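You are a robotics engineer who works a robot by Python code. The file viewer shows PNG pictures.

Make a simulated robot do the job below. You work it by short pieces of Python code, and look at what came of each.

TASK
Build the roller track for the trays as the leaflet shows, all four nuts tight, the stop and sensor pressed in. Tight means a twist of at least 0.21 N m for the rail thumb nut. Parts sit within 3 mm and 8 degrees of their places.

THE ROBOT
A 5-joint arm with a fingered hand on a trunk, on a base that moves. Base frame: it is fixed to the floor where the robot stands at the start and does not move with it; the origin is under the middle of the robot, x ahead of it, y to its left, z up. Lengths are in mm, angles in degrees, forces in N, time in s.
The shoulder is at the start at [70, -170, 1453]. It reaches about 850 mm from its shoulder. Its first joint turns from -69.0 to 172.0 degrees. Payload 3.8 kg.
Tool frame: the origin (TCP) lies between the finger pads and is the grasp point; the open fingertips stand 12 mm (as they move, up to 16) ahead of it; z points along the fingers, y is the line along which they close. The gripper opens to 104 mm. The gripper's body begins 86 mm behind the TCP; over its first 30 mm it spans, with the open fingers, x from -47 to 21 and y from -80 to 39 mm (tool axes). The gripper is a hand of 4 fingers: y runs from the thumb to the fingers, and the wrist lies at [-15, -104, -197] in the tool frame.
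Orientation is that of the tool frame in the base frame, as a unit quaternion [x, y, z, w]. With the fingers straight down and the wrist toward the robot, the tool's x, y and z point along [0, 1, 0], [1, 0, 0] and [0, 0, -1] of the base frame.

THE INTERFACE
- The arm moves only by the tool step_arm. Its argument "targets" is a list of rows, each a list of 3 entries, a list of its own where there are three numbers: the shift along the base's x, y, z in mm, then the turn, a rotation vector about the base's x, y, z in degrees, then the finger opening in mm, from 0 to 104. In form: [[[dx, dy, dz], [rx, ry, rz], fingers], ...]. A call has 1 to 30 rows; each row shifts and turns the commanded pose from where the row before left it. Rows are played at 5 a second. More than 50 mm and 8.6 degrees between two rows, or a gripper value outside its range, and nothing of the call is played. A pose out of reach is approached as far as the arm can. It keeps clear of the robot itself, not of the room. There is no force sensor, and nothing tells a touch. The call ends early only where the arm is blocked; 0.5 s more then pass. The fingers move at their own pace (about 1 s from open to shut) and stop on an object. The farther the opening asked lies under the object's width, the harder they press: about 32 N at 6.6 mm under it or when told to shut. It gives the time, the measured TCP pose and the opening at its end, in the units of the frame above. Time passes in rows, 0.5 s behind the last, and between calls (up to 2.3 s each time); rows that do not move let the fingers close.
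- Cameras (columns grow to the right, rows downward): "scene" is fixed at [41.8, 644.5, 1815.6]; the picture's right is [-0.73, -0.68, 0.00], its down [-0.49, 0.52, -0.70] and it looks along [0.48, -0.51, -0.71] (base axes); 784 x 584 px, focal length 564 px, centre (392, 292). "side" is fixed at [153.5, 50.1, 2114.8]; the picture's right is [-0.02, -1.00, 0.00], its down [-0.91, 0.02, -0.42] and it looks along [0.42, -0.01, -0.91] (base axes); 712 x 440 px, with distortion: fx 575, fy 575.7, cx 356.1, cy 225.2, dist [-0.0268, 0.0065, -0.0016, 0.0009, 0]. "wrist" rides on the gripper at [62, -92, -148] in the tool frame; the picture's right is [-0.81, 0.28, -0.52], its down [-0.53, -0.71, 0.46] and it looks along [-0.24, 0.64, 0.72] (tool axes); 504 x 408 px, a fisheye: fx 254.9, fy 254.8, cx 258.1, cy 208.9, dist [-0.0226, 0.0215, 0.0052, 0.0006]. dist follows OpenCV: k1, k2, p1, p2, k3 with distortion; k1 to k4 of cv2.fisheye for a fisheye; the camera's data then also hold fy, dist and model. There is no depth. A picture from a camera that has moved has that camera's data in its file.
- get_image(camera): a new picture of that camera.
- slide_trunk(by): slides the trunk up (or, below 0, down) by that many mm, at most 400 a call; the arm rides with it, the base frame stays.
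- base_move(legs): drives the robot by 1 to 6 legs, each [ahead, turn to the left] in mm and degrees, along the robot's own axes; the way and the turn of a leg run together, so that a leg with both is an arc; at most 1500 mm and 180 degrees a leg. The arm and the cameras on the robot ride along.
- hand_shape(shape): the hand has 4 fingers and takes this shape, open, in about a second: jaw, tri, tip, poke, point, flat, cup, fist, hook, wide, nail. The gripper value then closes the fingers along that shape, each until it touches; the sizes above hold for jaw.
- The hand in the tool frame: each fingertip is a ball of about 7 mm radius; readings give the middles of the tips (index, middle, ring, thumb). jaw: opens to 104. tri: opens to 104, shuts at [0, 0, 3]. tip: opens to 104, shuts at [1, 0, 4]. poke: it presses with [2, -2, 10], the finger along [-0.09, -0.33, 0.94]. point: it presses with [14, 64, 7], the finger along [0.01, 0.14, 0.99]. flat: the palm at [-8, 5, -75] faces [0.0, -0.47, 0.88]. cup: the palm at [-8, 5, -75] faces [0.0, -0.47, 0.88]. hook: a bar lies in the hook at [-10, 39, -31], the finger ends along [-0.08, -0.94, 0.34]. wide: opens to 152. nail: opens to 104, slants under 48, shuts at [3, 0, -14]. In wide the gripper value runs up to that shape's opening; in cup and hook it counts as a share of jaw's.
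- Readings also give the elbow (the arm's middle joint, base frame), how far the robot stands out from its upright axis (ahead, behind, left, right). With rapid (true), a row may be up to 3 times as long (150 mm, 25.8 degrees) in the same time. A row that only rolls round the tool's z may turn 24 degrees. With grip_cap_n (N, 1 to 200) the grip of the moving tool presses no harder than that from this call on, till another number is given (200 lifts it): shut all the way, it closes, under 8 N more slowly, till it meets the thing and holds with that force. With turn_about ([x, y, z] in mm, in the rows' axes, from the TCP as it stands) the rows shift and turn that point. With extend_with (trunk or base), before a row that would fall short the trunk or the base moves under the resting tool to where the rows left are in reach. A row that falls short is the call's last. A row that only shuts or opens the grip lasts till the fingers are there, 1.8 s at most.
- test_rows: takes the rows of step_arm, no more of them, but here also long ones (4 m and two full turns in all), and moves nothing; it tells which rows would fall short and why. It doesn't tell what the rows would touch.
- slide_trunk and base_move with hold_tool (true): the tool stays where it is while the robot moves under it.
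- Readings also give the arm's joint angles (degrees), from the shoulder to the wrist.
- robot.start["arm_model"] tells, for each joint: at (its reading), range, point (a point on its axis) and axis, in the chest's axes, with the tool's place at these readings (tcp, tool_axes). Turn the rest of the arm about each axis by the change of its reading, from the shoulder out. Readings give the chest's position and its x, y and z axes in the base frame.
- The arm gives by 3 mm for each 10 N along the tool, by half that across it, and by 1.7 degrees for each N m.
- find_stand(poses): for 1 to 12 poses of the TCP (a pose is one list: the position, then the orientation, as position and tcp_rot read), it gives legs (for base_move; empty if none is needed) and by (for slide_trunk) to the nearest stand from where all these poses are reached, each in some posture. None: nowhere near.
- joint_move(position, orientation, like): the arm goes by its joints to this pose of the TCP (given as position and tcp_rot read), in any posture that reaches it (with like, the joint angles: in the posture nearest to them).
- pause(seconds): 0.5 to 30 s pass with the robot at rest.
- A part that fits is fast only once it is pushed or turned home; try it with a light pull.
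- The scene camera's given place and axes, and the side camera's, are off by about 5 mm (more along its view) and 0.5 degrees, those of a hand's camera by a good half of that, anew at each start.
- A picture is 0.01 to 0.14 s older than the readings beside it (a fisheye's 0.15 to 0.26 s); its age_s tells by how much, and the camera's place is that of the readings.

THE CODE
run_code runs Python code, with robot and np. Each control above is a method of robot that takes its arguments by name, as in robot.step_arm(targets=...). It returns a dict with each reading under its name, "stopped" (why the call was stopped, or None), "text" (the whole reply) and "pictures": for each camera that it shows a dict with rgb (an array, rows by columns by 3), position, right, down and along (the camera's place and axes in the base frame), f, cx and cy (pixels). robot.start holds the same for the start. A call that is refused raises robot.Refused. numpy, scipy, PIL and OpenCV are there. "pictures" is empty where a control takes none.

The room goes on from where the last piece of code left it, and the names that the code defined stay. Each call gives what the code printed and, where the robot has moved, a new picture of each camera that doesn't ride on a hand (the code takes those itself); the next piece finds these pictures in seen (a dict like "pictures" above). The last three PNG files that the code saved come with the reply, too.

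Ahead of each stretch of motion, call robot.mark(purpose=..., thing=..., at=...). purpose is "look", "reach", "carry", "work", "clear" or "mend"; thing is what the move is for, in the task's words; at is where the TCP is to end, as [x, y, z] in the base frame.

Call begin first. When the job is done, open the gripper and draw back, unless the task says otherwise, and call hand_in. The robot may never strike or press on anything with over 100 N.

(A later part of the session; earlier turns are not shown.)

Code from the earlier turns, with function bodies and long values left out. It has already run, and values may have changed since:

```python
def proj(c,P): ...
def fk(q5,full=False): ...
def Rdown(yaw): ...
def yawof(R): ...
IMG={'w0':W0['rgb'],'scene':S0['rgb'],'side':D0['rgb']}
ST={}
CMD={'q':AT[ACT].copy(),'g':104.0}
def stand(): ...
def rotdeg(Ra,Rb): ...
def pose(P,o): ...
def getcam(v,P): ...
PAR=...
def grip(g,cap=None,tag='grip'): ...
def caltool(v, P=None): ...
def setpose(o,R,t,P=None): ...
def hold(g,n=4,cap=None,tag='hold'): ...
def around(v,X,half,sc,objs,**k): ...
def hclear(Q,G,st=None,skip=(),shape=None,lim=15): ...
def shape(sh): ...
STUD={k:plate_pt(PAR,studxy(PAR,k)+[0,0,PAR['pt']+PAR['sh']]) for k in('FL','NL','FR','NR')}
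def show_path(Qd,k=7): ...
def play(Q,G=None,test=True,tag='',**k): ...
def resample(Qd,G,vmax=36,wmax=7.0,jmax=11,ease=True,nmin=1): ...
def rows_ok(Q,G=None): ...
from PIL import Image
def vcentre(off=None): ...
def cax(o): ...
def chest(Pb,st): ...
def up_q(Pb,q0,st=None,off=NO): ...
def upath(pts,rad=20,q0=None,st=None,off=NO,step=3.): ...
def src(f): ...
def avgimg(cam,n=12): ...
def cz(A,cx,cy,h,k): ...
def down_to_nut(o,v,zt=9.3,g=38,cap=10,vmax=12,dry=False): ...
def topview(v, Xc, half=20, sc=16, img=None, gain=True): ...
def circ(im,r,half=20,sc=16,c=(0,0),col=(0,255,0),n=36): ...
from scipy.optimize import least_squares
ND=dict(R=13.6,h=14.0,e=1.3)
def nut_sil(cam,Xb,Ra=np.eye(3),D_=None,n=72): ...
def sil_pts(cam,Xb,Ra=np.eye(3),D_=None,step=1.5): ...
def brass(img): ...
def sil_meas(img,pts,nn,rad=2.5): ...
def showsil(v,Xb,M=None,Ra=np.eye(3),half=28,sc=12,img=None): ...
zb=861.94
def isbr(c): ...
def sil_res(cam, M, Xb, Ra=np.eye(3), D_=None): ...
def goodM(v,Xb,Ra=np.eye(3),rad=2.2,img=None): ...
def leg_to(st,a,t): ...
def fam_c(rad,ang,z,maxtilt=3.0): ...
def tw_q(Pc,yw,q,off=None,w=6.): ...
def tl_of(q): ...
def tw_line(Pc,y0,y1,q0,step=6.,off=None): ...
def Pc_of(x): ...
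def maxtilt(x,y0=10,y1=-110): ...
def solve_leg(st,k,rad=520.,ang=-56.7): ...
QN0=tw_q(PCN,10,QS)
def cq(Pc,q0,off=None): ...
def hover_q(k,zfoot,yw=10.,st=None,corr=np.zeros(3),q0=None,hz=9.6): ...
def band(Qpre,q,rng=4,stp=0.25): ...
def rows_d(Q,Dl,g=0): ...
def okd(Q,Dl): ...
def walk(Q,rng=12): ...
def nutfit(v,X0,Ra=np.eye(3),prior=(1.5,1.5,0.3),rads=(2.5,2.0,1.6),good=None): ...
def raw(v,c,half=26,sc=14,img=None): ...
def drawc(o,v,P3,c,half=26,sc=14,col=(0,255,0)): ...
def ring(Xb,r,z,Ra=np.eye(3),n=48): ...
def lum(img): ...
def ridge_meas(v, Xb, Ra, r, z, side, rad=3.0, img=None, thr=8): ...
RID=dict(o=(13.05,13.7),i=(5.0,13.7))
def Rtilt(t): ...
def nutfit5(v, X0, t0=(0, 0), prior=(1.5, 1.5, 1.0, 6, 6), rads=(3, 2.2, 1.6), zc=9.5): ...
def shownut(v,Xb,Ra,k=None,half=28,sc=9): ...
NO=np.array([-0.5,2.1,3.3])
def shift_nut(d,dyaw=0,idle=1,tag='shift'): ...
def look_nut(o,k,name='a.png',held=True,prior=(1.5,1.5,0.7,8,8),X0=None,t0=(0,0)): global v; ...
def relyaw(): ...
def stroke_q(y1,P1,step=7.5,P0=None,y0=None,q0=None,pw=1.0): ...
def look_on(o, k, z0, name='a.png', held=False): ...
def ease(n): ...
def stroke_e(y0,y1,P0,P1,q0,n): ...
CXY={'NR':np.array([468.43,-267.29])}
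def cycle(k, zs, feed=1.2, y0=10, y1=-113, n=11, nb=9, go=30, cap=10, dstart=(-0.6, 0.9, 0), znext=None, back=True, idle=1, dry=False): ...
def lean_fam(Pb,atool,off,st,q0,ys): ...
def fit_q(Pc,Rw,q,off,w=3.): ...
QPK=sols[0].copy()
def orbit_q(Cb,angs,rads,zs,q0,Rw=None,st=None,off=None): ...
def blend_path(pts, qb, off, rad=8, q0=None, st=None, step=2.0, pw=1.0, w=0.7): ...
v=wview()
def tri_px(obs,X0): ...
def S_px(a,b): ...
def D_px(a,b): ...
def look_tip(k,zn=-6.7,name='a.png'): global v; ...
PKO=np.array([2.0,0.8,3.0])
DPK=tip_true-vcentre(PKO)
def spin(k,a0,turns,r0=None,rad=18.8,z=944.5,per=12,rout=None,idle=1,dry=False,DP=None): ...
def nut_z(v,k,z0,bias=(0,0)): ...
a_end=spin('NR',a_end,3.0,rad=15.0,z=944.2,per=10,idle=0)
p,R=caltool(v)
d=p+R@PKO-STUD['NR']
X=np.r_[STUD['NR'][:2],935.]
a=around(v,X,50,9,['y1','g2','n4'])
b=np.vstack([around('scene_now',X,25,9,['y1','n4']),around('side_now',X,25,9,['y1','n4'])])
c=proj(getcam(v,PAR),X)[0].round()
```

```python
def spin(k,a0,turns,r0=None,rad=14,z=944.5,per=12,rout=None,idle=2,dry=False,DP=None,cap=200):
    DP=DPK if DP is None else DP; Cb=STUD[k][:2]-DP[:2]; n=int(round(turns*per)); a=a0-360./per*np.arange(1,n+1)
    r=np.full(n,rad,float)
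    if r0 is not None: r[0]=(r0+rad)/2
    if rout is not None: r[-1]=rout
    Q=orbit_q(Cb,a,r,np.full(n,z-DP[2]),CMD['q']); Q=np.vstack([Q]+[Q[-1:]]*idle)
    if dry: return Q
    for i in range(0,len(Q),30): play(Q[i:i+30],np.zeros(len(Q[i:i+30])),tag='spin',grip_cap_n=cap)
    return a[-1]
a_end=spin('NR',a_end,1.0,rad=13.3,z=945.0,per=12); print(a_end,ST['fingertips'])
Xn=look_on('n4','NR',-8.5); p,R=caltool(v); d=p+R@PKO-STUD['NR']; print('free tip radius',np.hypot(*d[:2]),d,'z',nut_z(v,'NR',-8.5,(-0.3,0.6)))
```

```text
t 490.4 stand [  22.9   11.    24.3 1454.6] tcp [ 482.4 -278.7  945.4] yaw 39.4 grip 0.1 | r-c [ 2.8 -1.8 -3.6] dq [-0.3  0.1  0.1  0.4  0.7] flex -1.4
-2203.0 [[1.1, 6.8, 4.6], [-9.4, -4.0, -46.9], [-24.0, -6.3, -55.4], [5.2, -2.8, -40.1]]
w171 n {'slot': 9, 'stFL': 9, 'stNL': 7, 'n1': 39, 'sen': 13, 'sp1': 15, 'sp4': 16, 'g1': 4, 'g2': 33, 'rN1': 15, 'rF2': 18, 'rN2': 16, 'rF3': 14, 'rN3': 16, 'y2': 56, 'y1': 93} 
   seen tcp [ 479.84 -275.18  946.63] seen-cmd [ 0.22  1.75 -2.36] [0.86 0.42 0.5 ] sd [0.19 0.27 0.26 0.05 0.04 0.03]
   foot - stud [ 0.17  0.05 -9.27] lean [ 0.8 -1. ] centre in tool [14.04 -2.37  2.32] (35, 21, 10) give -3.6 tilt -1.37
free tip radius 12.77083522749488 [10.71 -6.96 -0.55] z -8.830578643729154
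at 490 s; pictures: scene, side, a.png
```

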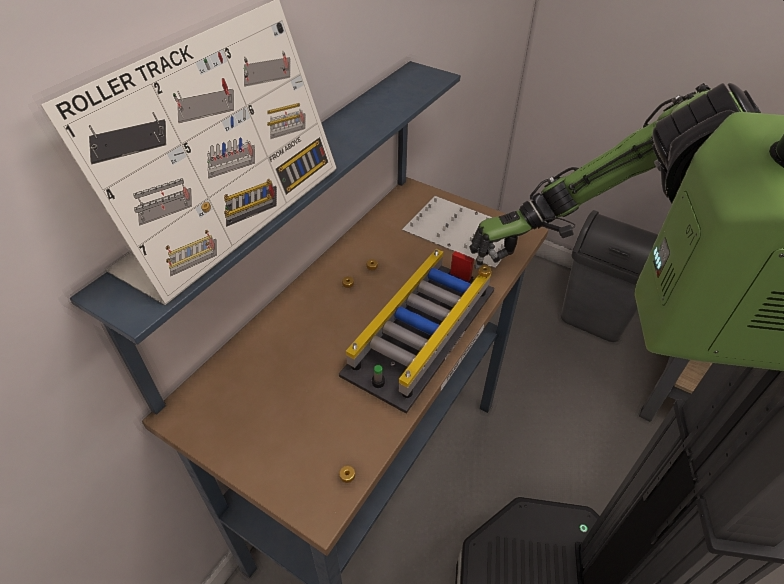

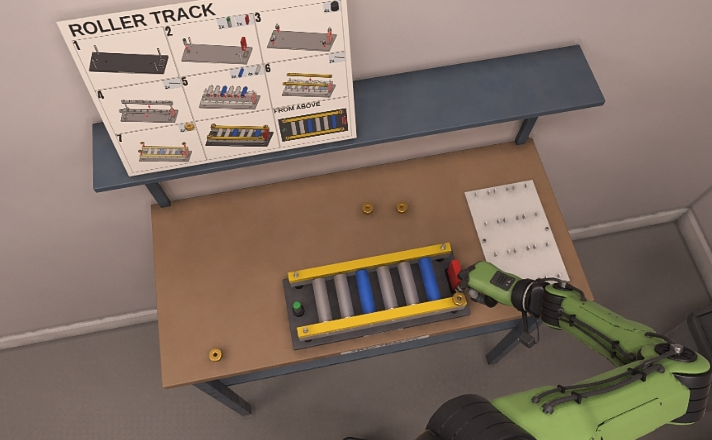

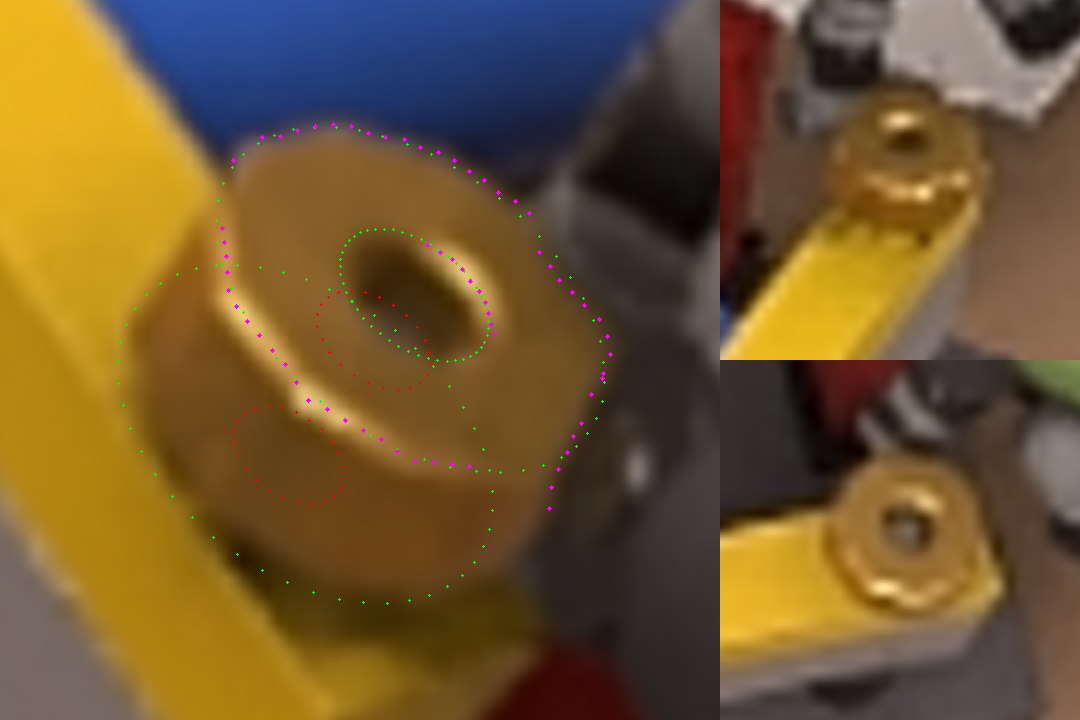

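```python
ims=[]
for w,z0 in (('w165',-6.4),('w168',-6.5),('w169',-7.5),('w170',-7.8),('w171',-8.0)):
    Xb,Ra,tl=nutfit5(w,np.r_[STUD['NR'][:2],STUD['NR'][2]+z0],prior=(1,1,0.05,0.3,0.3)); i=topview(w,Xb+[0,0,13.7],half=18,sc=13); circ(i,13.05,18,13,n=36); ims.append(i); print(w,(Xb-STUD['NR']).round(2))
Image.fromarray(np.vstack([np.hstack(ims[:3]),np.hstack(ims[3:]+[ims[0]*0])])).save('a.png')
```

```text
w165 [-0.27  0.74 -6.39]
w168 [-0.23  0.56 -6.49]
w169 [-0.33  0.68 -7.49]
w170 [-0.26  0.57 -7.79]
w171 [-1.14 -0.94 -8.01]
at 490 s; pictures: a.png
```

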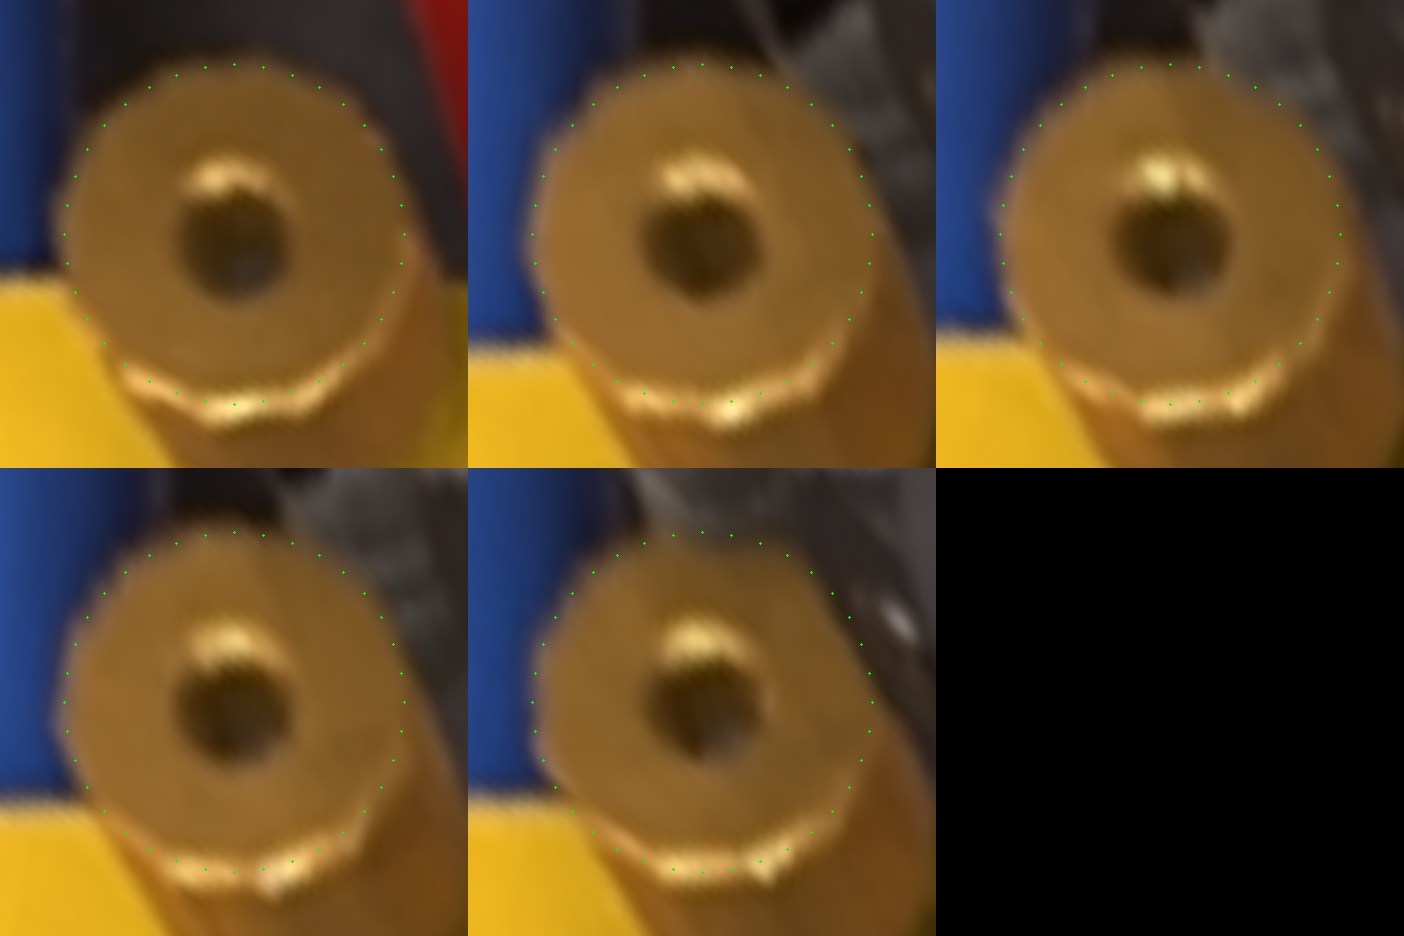

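```python
Cb=STUD['NR'][:2]-DPK[:2]
# the finger leaves the rim outward and rises into the pinch's start posture
qtop=tw_q(chest(np.r_[CXY['NR'],972.],stand()),10,QN0); print(qtop.round(1),tl_of(qtop),rotdeg(fk(qtop)[1],Rdown(10)))
for yw in (10,0,-10,-20,-40):
    for z in (965,975):
        q=tw_q(chest(np.r_[CXY['NR'],z],stand()),yw,QN0); print(yw,z,q.round(1),(fk(q)[1].T@[0,0,-1.]*57.3)[:2].round(1))
q=fit_q(chest(np.r_[CXY['NR'],975.],stand()),fk(0.5*(QN0+QPK))[1],0.5*(QN0+QPK),NO,w=0.7); print(q.round(1),yawof(fk(q)[1]),(fk(q)[1].T@[0,0,-1.]*57.3)[:2].round(1))
```

```text
[-58.9  85.4 111.6 -24.2  72.2] 11.407094393393734 [-10.     5.48  -0.51]
10 965 [-59.4  85.7 103.6  -7.6  77.7] [-1.   5.5]
10 975 [-58.   83.9 113.4 -27.6  69.8] [10.8  6.7]
0 965 [-57.7  82.3 108.3 -19.8  81.3] [1.7 4.9]
0 975 [-57.   82.  114.  -31.   77.8] [8.  5.2]
-10 965 [-55.5  77.9 110.9 -27.8  85.3] [1.5 3.3]
-10 975 [-57.7  82.9 114.1 -33.6  88.7] [5.  4.9]
-20 965 [-52.7  72.9 113.  -35.6  88.6] [0.7 1.6]
-20 975 [-55.5  78.6 115.3 -38.4  93.9] [2.3 2.9]
-40 965 [-45.1  60.9 116.8 -53.6  91.6] [-0.2 -1.1]
-40 975 [-47.3  65.  118.5 -54.2  96.2] [-0.4 -1.1]
[-54.5  77.5  89.7  23.8  65.4] 22.25214391037878 [-9.4 -8. ]
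at 490 s; pictures: none, as the robot has not moved
```

```python
qpin=tw_q(chest(np.r_[CXY['NR']+[-0.6,0.9],948.6],stand()),6,QN0); print(qpin.round(1),tl_of(qpin))
qm=0.6*qpin+0.4*QPK; qtop=fit_q(chest(np.r_[CXY['NR'],972.],stand()),fk(qm)[1],qm,NO,w=0.7); print(qtop.round(1),yawof(fk(qtop)[1]),(fk(qtop)[1].T@[0,0,-1.]*57.3)[:2].round(1))
d=np.array([np.cos(-0.75),np.sin(-0.75)]); 
Qd=blend_path([np.r_[Cb+22*d,948.],np.r_[Cb+22*d,968.]],qtop,PKO,rad=8,pw=1.5); show_path(Qd,10)
Q,G=resample(Qd,np.zeros(len(Qd))); print(len(Q),rows_ok(Q,G))
Qb=blend_path([],qpin,NO,q0=qtop); Gb=np.interp(np.linspace(0,1,len(Qb)),[0,0.5,1],[60,36,30]); print([hclear(q[None],g,lim=6) for q,g in zip(Qb[::2],Gb[::2])],hclear(qtop[None],104,lim=20))
```

```text
[-52.7  71.3 102.4  -8.8  66.3] 1.6739701589351261
[-55.2  78.6  91.5  19.6  68.1] 19.835604118716674 [-9.4 -5.6]
[[480, -277, 949], [482, -280, 950], [486, -282, 954], [486, -283, 960], [486, -283, 964], [484, -281, 970], [480, -278, 972], [476, -276, 973], [472, -272, 974], [467, -269, 975]]
4 every row is in reach
[{}, {}, {}, {'n4': 1.7}, {'stNR': 2.2, 'n4': -2.6}, {'stNR': -2.2, 'n4': -7.0}] {'stNR': 19.4, 'n4': 14.6}
at 490 s; pictures: scene, side
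```

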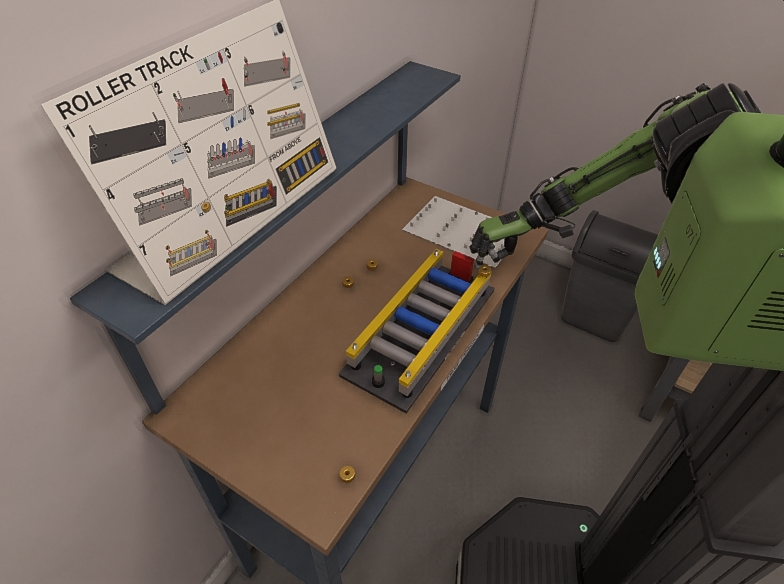

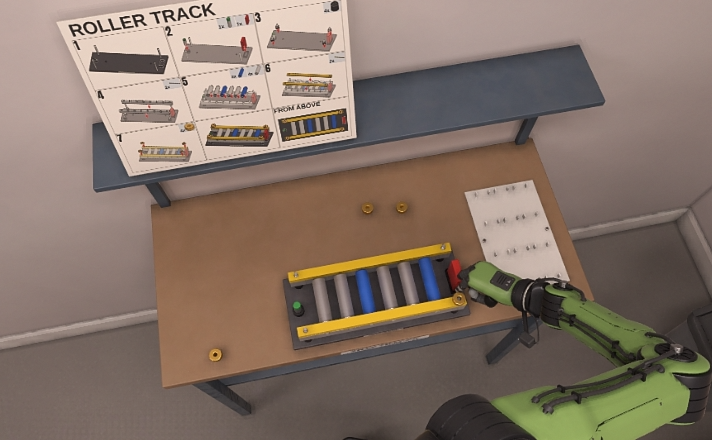

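```python
Q,G=resample(Qd,np.zeros(len(Qd)),vmax=11); play(Q,G,tag='finger up')
shape('tri'); print(ST['fingertips'])
Xn=look_on('n4','NR',-8.0); print('z',nut_z(v,'NR',-8,(-0.3,0.6)))
print([hclear(q[None],g,lim=6,shape='tri') for q,g in zip(Qb[::2],Gb[::2])])
```

```text
t 492.1 stand [  22.9   10.9   24.3 1454.6] tcp [ 467.  -268.6  973.6] yaw 43.9 grip 0.1 | r-c [ 0.3  0.4 -1.5] dq [-0.3  0.2  0.4 -0.2  0.8] flex 0.1
tri 92.0 [[8.1, 53.6, 5.1], [-9.2, 51.2, 4.2], [-24.0, -6.3, -55.4], [0.2, -56.1, 1.9]]
[[8.1, 53.6, 5.1], [-9.2, 51.2, 4.2], [-24.0, -6.3, -55.4], [0.2, -56.1, 1.9]]
w172 n {'slot': 3, 'stFL': 9, 'stNL': 8, 'n1': 43, 'sen': 20, 'stop': 3, 'sp1': 10, 'sp4': 13, 'g1': 6, 'g2': 40, 'rF1': 20, 'rN1': 15, 'rF2': 17, 'rN2': 21, 'rF3': 35, 'rN3': 23, 'y2': 51, 'y1': 98} 
   seen tcp [ 467.63 -267.93  973.  ] seen-cmd [ 0.89  1.08 -2.11] [ 0.18  0.64 -0.15] sd [0.23 0.28 0.27 0.05 0.04 0.03]
   foot - stud [-0.27  1.22 -7.55] lean [0.1 0. ] centre in tool [-2.66  0.97 26.35] (31, 22, 12) give -1.6 tilt 0.00
z -7.337810944610851
[{}, {}, {}, {'n4': 5.8}, {'n4': 2.0}, {'n4': -0.0}]
at 493 s; pictures: scene, side, a.png
```

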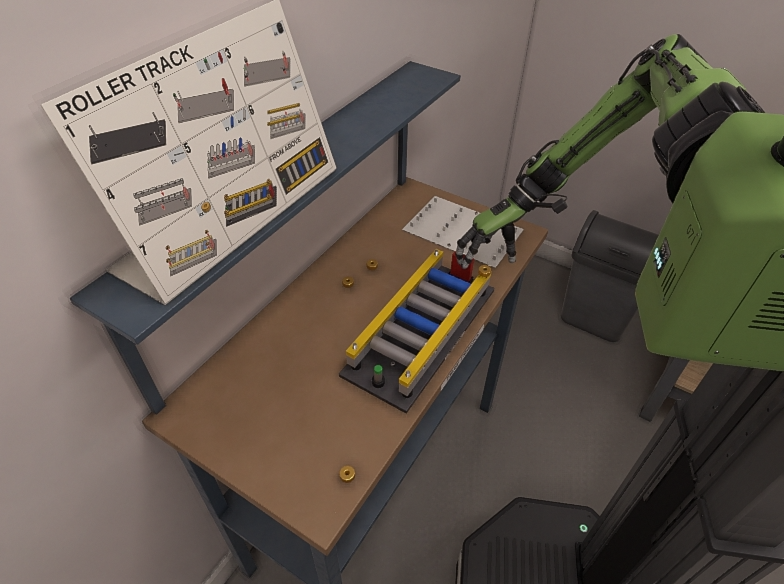

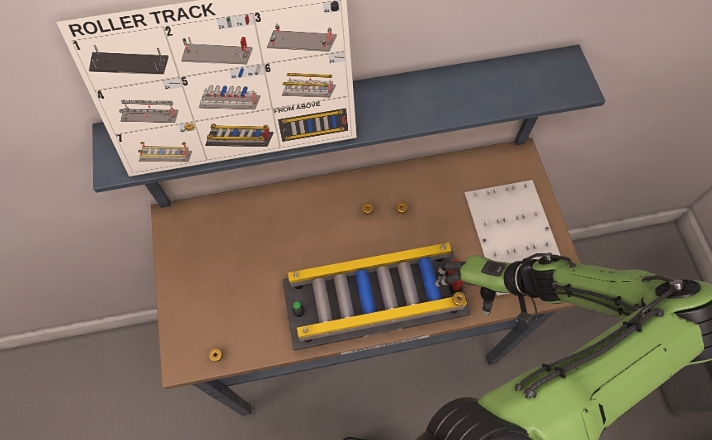

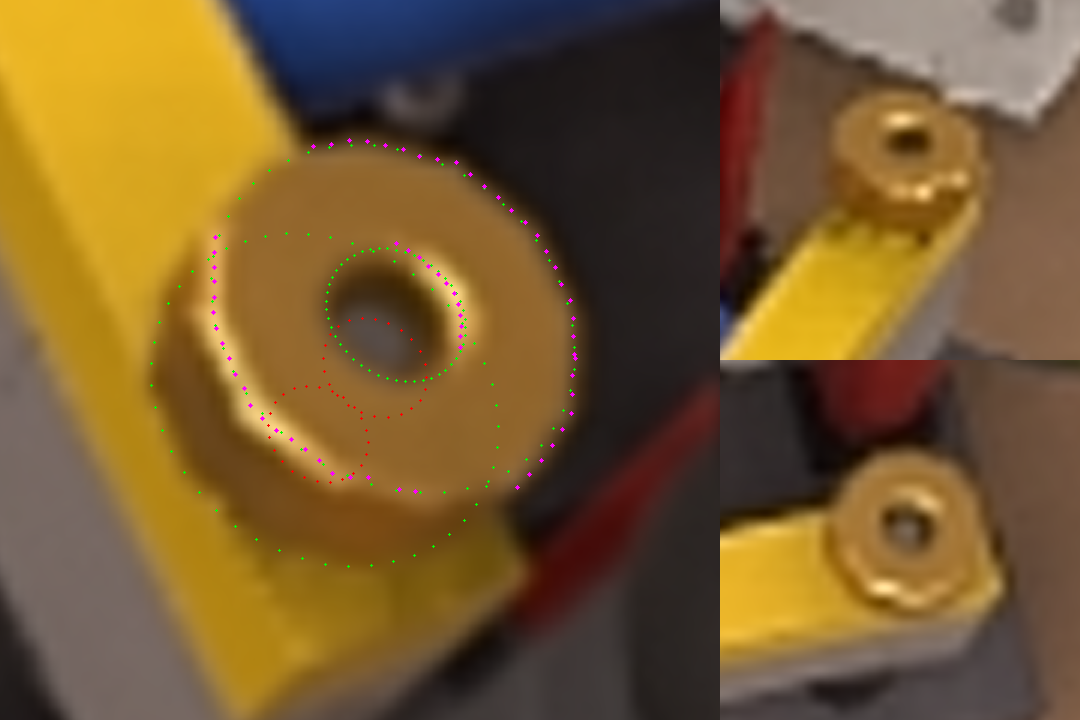

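```python
def multifit(views,X0,free_h=False,rads=(2.5,1.8,1.5),show=None):
    X_n=np.array(X0,float); Dd=dict(ND)
    for rad in rads:
        data=[]
        for w in views:
            rr=rad if w.startswith('w') else rad*0.6
            try: M=goodM(w,X_n,np.eye(3),rr)
            except Exception: M=np.zeros((0,11))
            Mr=np.vstack([ridge_meas(w,X_n,np.eye(3),*RID['o'],1,rr),ridge_meas(w,X_n,np.eye(3),*RID['i'],-1,rr)]) if w.startswith('w') else np.zeros((0,7))
            data.append((getcam(w,PAR),M,Mr))
        def f(x):
            out=[]
            for cam,M,Mr in data:
                if len(M): out.append(sil_res(cam,M,X_n+x[:3])/0.6)
                if len(Mr): out.append(((Mr[:,:2]-proj(cam,Mr[:,4:]+X_n+x[:3]))*Mr[:,2:4]).sum(1)/0.4)
            return np.concatenate(out)
        r_=least_squares(f,np.zeros(3),loss='soft_l1',jac='3-point'); X_n=X_n+r_.x
    return X_n,[(len(d[1]),len(d[2])) for d in data],np.median(np.abs(r_.fun))
for z0 in (0,3.5):
    print('n3',multifit(['w152','w153','w159','w160','scene_now','side_now'],np.r_[738.,-210.15,zb+z0]))
    print('n2',multifit(['w154','w155','w159','w160','w162','w164','scene_now','side_now'],np.r_[753.,-128.9,zb+z0]))
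    print('n1',multifit(['w154','w162','w164','w165','w168','w172','scene_now','side_now'],np.r_[470.5,267.7,zb+z0]))
ims=[]
for w,X0 in (('w159',np.r_[738.,-210.15,zb]),('w160',np.r_[738.,-210.15,zb]),('w172',np.r_[470.5,267.7,zb])):
    c=proj(getcam(w,PAR),X0+[0,0,7])[0].round(); o=raw(w,c,16,15); ims.append(o.copy())
    for r,z in (RID['o'],RID['i'],(13.0,0.4)): drawc(o,w,ring(X0,r,z),c,16,15)
    ims.append(o)
Image.fromarray(np.vstack([np.hstack(ims[0::2]),np.hstack(ims[1::2])])).save('a.png')
```

```text
n3 (array([ 737.43, -210.04,  862.64]), [(66, 37), (73, 36), (32, 19), (38, 20), (18, 0), (18, 0)], np.float64(0.5134984638668054))
n2 (array([ 750.49, -128.07,  864.1 ]), [(26, 22), (25, 19), (29, 23), (33, 21), (26, 17), (27, 19), (23, 0), (17, 0)], np.float64(0.6824525661170355))
n1 (array([471.17, 267.06, 863.01]), [(20, 29), (19, 25), (20, 23), (16, 26), (17, 26), (23, 25), (31, 0), (17, 0)], np.float64(0.5264842766258568))
n3 (array([ 737.43, -210.04,  862.64]), [(66, 37), (73, 36), (32, 19), (38, 20), (18, 0), (18, 0)], np.float64(0.5140585510907651))
n2 (array([ 750.49, -128.07,  864.1 ]), [(26, 22), (25, 19), (29, 23), (33, 21), (26, 17), (27, 19), (23, 0), (17, 0)], np.float64(0.6855136841973793))
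n1 (array([470.96, 267.09, 863.12]), [(21, 30), (17, 25), (18, 23), (16, 24), (18, 29), (22, 27), (30, 0), (17, 0)], np.float64(0.47231145121527374))
at 493 s; pictures: a.png
```

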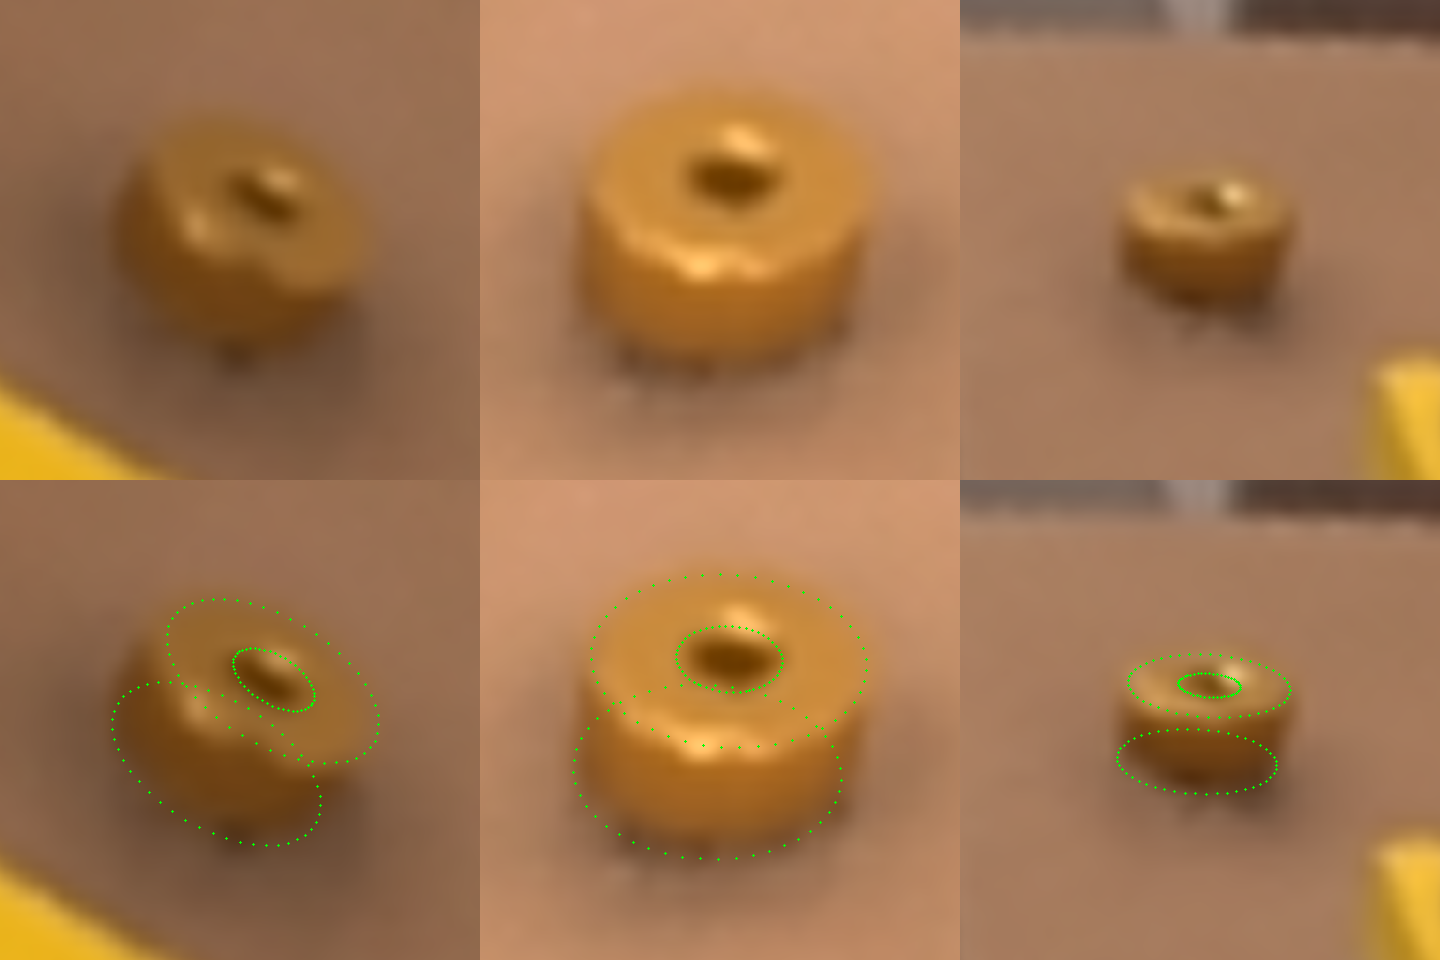

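```python
qpin=tw_q(chest(np.r_[CXY['NR']+[-0.6,0.9],948.8],stand()),6,QN0)
Qb=blend_path([],qpin,NO); Gb=np.interp(np.linspace(0,1,len(Qb)),[0,0.5,1],[44,34,30])
Q,G=resample(Qb,Gb); print(len(Q),G)
play(np.vstack([Q,Q[-1:]]),np.r_[G,30],tag='round the nut',grip_cap_n=18)
grip(0,18); hold(0,1)
def facet(v,Xb,name=None):
    # angle (bench, mod 30) of the corners, from the glint line of the near edge and the outline of the top
    cam=getcam(v,PAR); Mr=ridge_meas(v,Xb,np.eye(3),*RID['o'],1,2.0,thr=5); M=goodM(v,Xb,np.eye(3),1.8); out=[]
    def back(u,z):
        r_=least_squares(lambda x: proj(cam,np.r_[x,z])[0]-u,Xb[:2]); return r_.x-Xb[:2]
    for u in Mr[:,:2]: d=back(u,Xb[2]+13.7); out.append((np.arctan2(d[1],d[0]),np.hypot(*d),0))
    dc=cam['position'][:2]-Xb[:2]; a0=np.arctan2(dc[1],dc[0])
    for u in M[:,:2]:
        d=back(u,Xb[2]+13.6); a=np.arctan2(d[1],d[0])
        if np.cos(a-a0)<-0.3: out.append((a,np.hypot(*d),1))
    o=np.array(out); a,r,g=o.T; A=np.c_[np.cos(12*a),np.sin(12*a),g==0,g==1,np.cos(a),np.sin(a)]; w=np.ones(len(a))
    for it in range(4):
        x=np.linalg.lstsq(np.vstack([A*w[:,None],0.3*np.eye(6)[4:]]),np.r_[r*w,0,0],rcond=None)[0]; e=r-A@x; w=1/np.sqrt(1+(e/0.2)**2)
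    return round(float(np.degrees(np.arctan2(x[1],x[0]))/12%30),1),round(float(np.hypot(x[0],x[1])),2),len(a)
for w in ('w165','w168','w169','w170','w171','w172'):
    Xb,Ra,tl=nutfit5(w,np.r_[STUD['NR'][:2],STUD['NR'][2]-7.5],prior=(1,1,0.05,0.3,0.3)); print(w,facet(w,Xb))
Xn=look_on('n4','NR',-7.6); print(facet(v,Xn),ST['fingertips'])
```

```text
7 [41.33 37.04 34.07 32.73 31.57 30.51 30.  ]
t 495.5 stand [  22.9   10.9   24.3 1454.6] tcp [ 467.6 -268.3  951.4] yaw 30.0 grip 28.4 | r-c [ 1.9 -1.3 -0.6] dq [-0.5  0.4  0.2  0.2  1.2] flex 0.1
t 496.9 stand [  22.9   10.9   24.3 1454.6] tcp [ 467.5 -268.2  951.1] yaw 29.9 grip 21.8 | r-c [ 1.8 -1.2 -0.9] dq [-0.5  0.3  0.2  0.3  1.1] flex -0.1
tips [[8.4, 19.4, 3.9], [-8.8, 18.3, 4.1], [-24.8, -7.1, -62.2], [1.1, -16.2, 2.3]]
t 497.5 stand [  22.9   10.9   24.3 1454.6] tcp [ 467.7 -268.2  951.2] yaw 29.9 grip 21.9 | r-c [ 2.  -1.1 -0.8] dq [-0.5  0.4  0.2  0.2  1.2] flex -0.1
tips [[8.4, 19.4, 3.9], [-8.8, 18.3, 4.1], [-26.0, -4.8, -64.1], [1.1, -16.2, 2.3]]
w165 (21.8, 0.19, 53)
w168 (5.1, 0.2, 45)
w169 (23.6, 0.21, 50)
w170 (10.1, 0.21, 48)
w171 (17.4, 0.15, 47)
w172 (11.7, 0.13, 49)
w173 n {'plate': 34, 'stFL': 8, 'stNL': 8, 'n1': 39, 'n2': 37, 'sen': 22, 'sp1': 11, 'sp4': 11, 'g1': 10, 'g2': 35, 'rF1': 17, 'rN1': 15, 'rF2': 20, 'rN2': 34, 'rF3': 33, 'rN3': 33, 'y2': 61, 'y1': 92} 
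   seen tcp [ 466.29 -266.46  949.41] seen-cmd [ 0.62  0.59 -2.62] [ 0.67  0.72 -0.25] sd [0.15 0.18 0.2  0.04 0.03 0.02]
   foot - stud [-0.2   1.1  -8.53] lean [0.3 1.3] centre in tool [0.79 3.29 3.69] (21, 17, 13) give -0.8 tilt -0.08
(6.9, 0.08, 36) [[8.4, 19.4, 3.9], [-8.8, 18.3, 4.1], [-26.0, -4.8, -64.1], [1.1, -16.2, 2.3]]
at 497 s; pictures: scene, side, a.png
```

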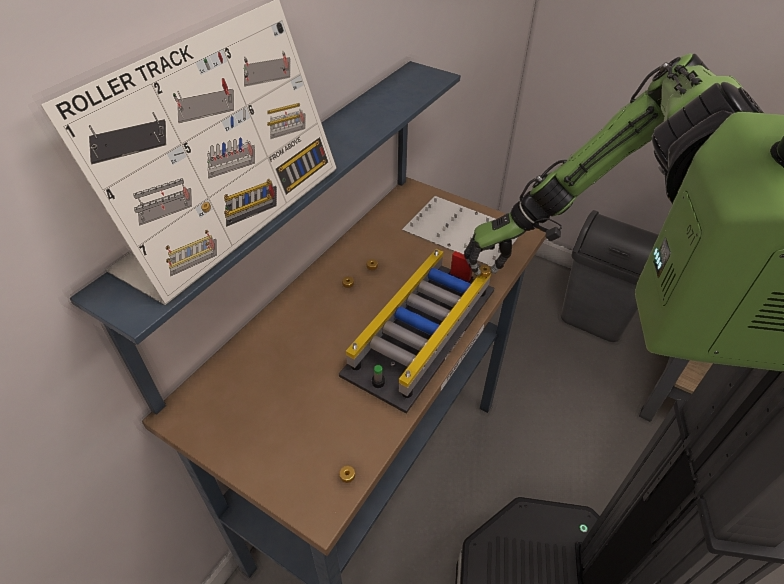

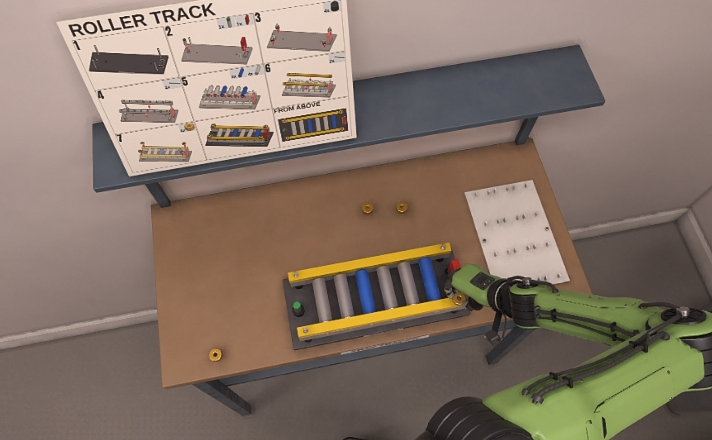

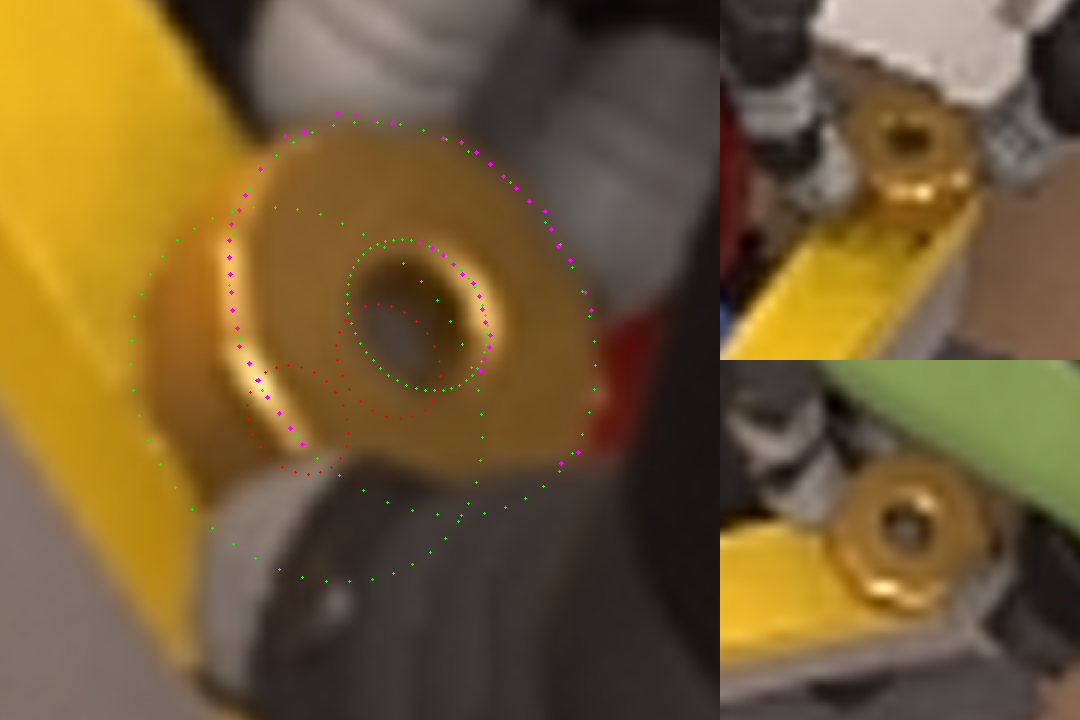

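```python
c0=vcentre(NO); Q=stroke_q(-14,np.r_[CXY['NR']+[0,0.8],947.8],step=7); play(np.vstack([Q,Q[-1:],Q[-1:]]),tag='turn 20')
Xn=look_on('n4','NR',-8.0); print(facet(v,Xn),ST['fingertips'])
```

```text
t 499.0 stand [  22.9   10.9   24.3 1454.6] tcp [ 466.6 -267.1  950.2] yaw 10.0 grip 21.0 | r-c [ 0.3 -0.8 -0.9] dq [-0.4  0.3  0.5 -0.2  0.9] flex 0.2
w174 n {'plate': 30, 'stFL': 7, 'n2': 41, 'n3': 44, 'sen': 24, 'sp1': 11, 'sp4': 13, 'g1': 13, 'g2': 30, 'rF1': 31, 'rN1': 16, 'rF2': 19, 'rN2': 34, 'rF3': 35, 'rN3': 34, 'y2': 72, 'y1': 76} 
   seen tcp [ 466.13 -265.11  949.84] seen-cmd [-0.12  1.27 -1.25] [ 0.42  0.43 -0.23] sd [0.14 0.17 0.17 0.04 0.03 0.02]
   foot - stud [-0.09  0.48 -8.23] lean [0.4 2.5] centre in tool [0.09 2.85 3.74] (33, 18, 14) give -0.9 tilt 0.25
(24.9, 0.3, 41) [[9.0, 18.3, 3.7], [-8.8, 18.3, 4.1], [-26.2, -4.1, -66.1], [-1.3, -17.4, 3.4]]
at 499 s; pictures: scene, side, a.png
```

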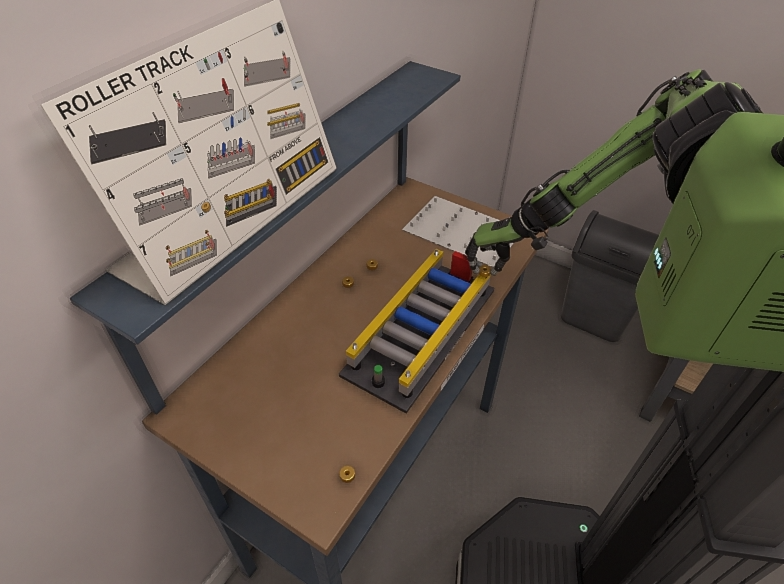

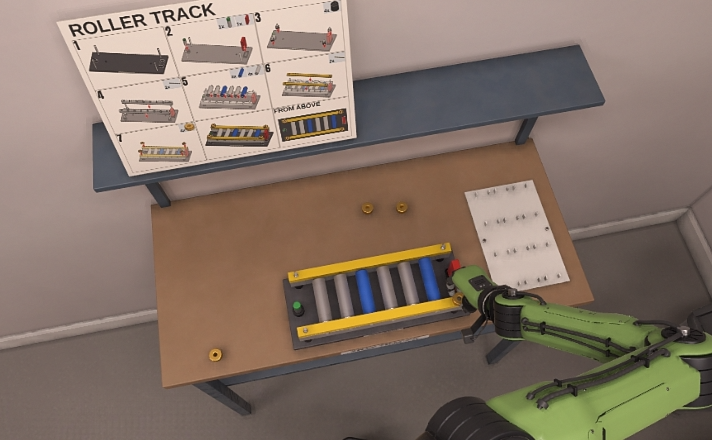

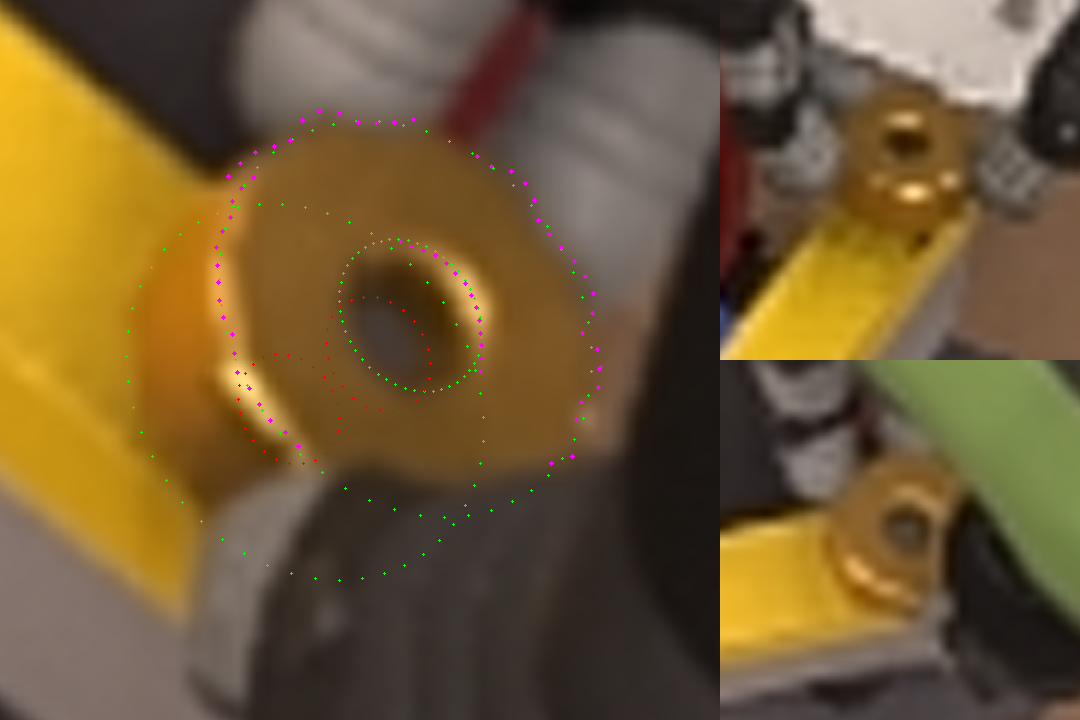

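```python
Q=stroke_q(-59,np.r_[CXY['NR']+[0,0.5],946.4],step=7.6); play(np.vstack([Q,Q[-1:],Q[-1:]]),tag='turn 45')
Xn=look_on('n4','NR',-8.2); print(facet(v,Xn),ST['fingertips'])
```

```text
t 501.7 stand [  22.8   10.9   24.3 1454.6] tcp [ 466.  -265.1  950.2] yaw -34.9 grip 21.1 | r-c [-0.9  0.1  0.5] dq [-1.1  0.5  0.9  0.3  1.6] flex 0.2
w175 n {'slot': 29, 'stFR': 9, 'n2': 44, 'n3': 44, 'stop': 43, 'sp3': 6, 'sp4': 5, 'g1': 14, 'g2': 17, 'rF1': 32, 'rN2': 23, 'rF3': 36, 'rN3': 36, 'y2': 37, 'y1': 42} 
   seen tcp [ 465.83 -263.88  950.13] seen-cmd [-1.14  1.29  0.45] [ 0.95 -0.2  -0.35] sd [0.19 0.13 0.12 0.03 0.05 0.03]
   foot - stud [-0.04 -0.05 -8.62] lean [-1.1  0.7] centre in tool [0.43 3.19 4.42] (35, 13, 11) give 0.5 tilt 0.18
(3.6, 0.24, 40) [[8.8, 18.0, 3.0], [-9.3, 17.7, 4.1], [-26.2, -4.1, -66.1], [0.4, -16.6, 2.9]]
at 502 s; pictures: scene, side, a.png
```

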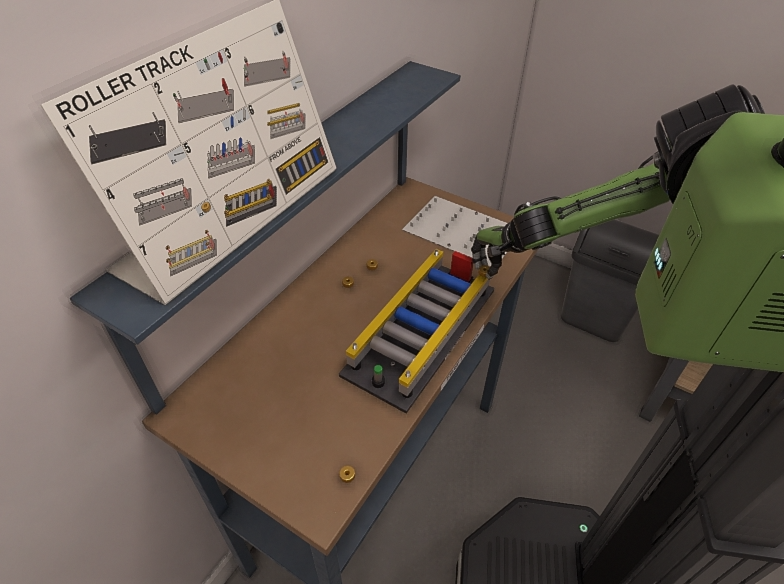

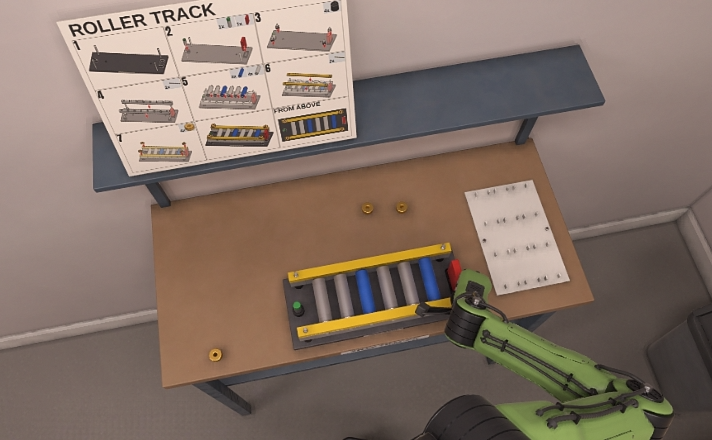

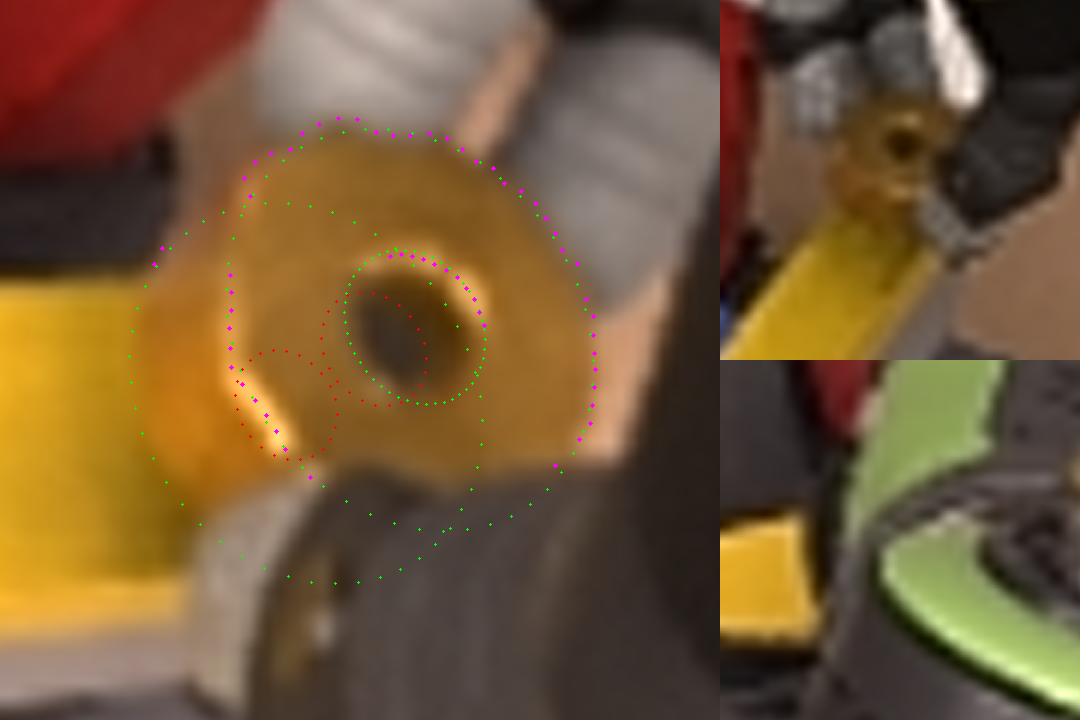

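```python
CXY['NR']=np.array([468.7,-266.8])
def finish_stroke(k,z1,znext,y1=-113,y0=6,go=29,nb=8,dstart=(-0.4,0.9,0),step=12):
    Qt=stroke_q(y1,np.r_[CXY[k],z1],step=step); qo=tw_q(chest(np.r_[CXY[k],z1+0.4],stand()),y1,Qt[-1]); Qr=stroke_e(y1,y0,np.r_[CXY[k],z1+0.4],np.r_[CXY[k],znext]+dstart,qo,nb)
    Q=np.vstack([Qt,qo,qo,Qr]); G=np.r_[np.zeros(len(Qt)),np.full(2+nb,go)]; print(hclear(Qr,go,skip=('n1','n2','n3','n4','st'+k),lim=6)); play(Q,G,tag='stroke',rapid=True)
def cycle(k,zs,feed=2.2,y0=6,y1=-113,n=9,nb=8,go=29,cap=18,dstart=(-0.4,0.9,0),znext=None,back=True,idle=0,dry=False):
    st=stand(); C_k=CXY[k]; Pa=np.r_[C_k,zs]+dstart; Pb_=np.r_[C_k,zs-feed]
    qa0=tw_q(chest(Pa+[0,0,-0.3],st),y0+0.3,CMD['q']); qa=tw_q(chest(Pa+[0,0,-0.3],st),y0,CMD['q']); Qt=stroke_e(y0,y1,Pa+[0,0,-0.3],Pb_,qa,n)
    qo=tw_q(chest(Pb_+[0,0,0.4],st),y1-0.3,Qt[-1]); Q=[qa0[None],qa[None],Qt]; G=[0,0]+[0]*n
    if back:
        Pn=np.r_[C_k,zs-0.43 if znext is None else znext]+dstart; Qr=stroke_e(y1,y0,Pb_+[0,0,0.4],Pn,qo,nb)
        Q+=[qo[None],Qr]+[Qr[-1:]]*idle; G+=[go]*(1+nb+idle)
    else: Q+=[Qt[-1:]]*idle; G+=[0]*idle
    Q=np.vstack(Q); G=np.array(G,float)
    if dry: print([round(float(tl_of(q)),1) for q in Q],rows_ok(Q,G),hclear(Q,np.where(G>0,G,20),skip=('n1','n2','n3','n4','st'+k),lim=8)); return Q,G
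    play(Q,G,tag='stroke',rapid=True,grip_cap_n=cap)
finish_stroke('NR',945.3,947.6)
cycle('NR',947.6,dry=True)
cycle('NR',947.6); cycle('NR',947.2,idle=1)
Xn=look_on('n4','NR',-9.5); print(facet(v,Xn),ST['fingertips'])
```

```text
{'stop': 4.8, 'y1': 4.8}
t 505.8 stand [  22.9   11.    24.3 1454.6] tcp [ 467.1 -267.4  947.4] yaw 30.4 grip 27.3 | r-c [ 1.  -0.8 -3.4] dq [-0.5  0.4  0.2  0.3  0.6] flex -0.5
[2.3, 2.3, 1.0, 0.5, 0.9, 0.8, 0.2, 0.5, 1.0, 0.7, 0.1, 0.0, 0.7, 0.9, 0.2, 0.6, 0.9, 0.6, 0.9, 2.3] every row is in reach {'stop': 4.6, 'y1': 4.1}
t 510.4 stand [  22.8   11.    24.3 1454.6] tcp [ 466.9 -267.3  947.3] yaw 30.3 grip 30.8 | r-c [ 0.7 -0.7 -3.1] dq [-0.5  0.5  0.1  0.3  0.8] flex 0.1
t 515.1 stand [  22.8   10.9   24.3 1454.6] tcp [ 467.4 -267.4  950.1] yaw 30.3 grip 29.9 | r-c [ 1.3 -0.8  0.1] dq [-0.5  0.4  0.1  0.4  0.7] flex 0.1
w176 n {'plate': 33, 'stFL': 6, 'stNL': 7, 'n1': 36, 'n2': 37, 'sen': 21, 'sp1': 12, 'sp4': 12, 'g1': 10, 'g2': 34, 'rF1': 16, 'rN1': 15, 'rF2': 20, 'rN2': 22, 'rF3': 34, 'rN3': 34, 'y2': 62, 'y1': 92} 
   seen tcp [ 467.02 -266.62  948.43] seen-cmd [ 0.92 -0.06 -1.55] [0.45 0.53 0.27] sd [0.16 0.18 0.2  0.04 0.03 0.02]
   foot - stud [-0.05  1.47 -8.98] lean [-0.1 -0.5] centre in tool [1.32 2.83 3.18] (31, 24, 13) give 0.1 tilt 0.11
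(6.9, 0.18, 43) [[9.1, 22.5, 3.7], [-8.8, 22.2, 3.6], [-25.2, -7.7, -56.0], [0.0, -23.4, 2.7]]
at 515 s; pictures: scene, side, a.png
```

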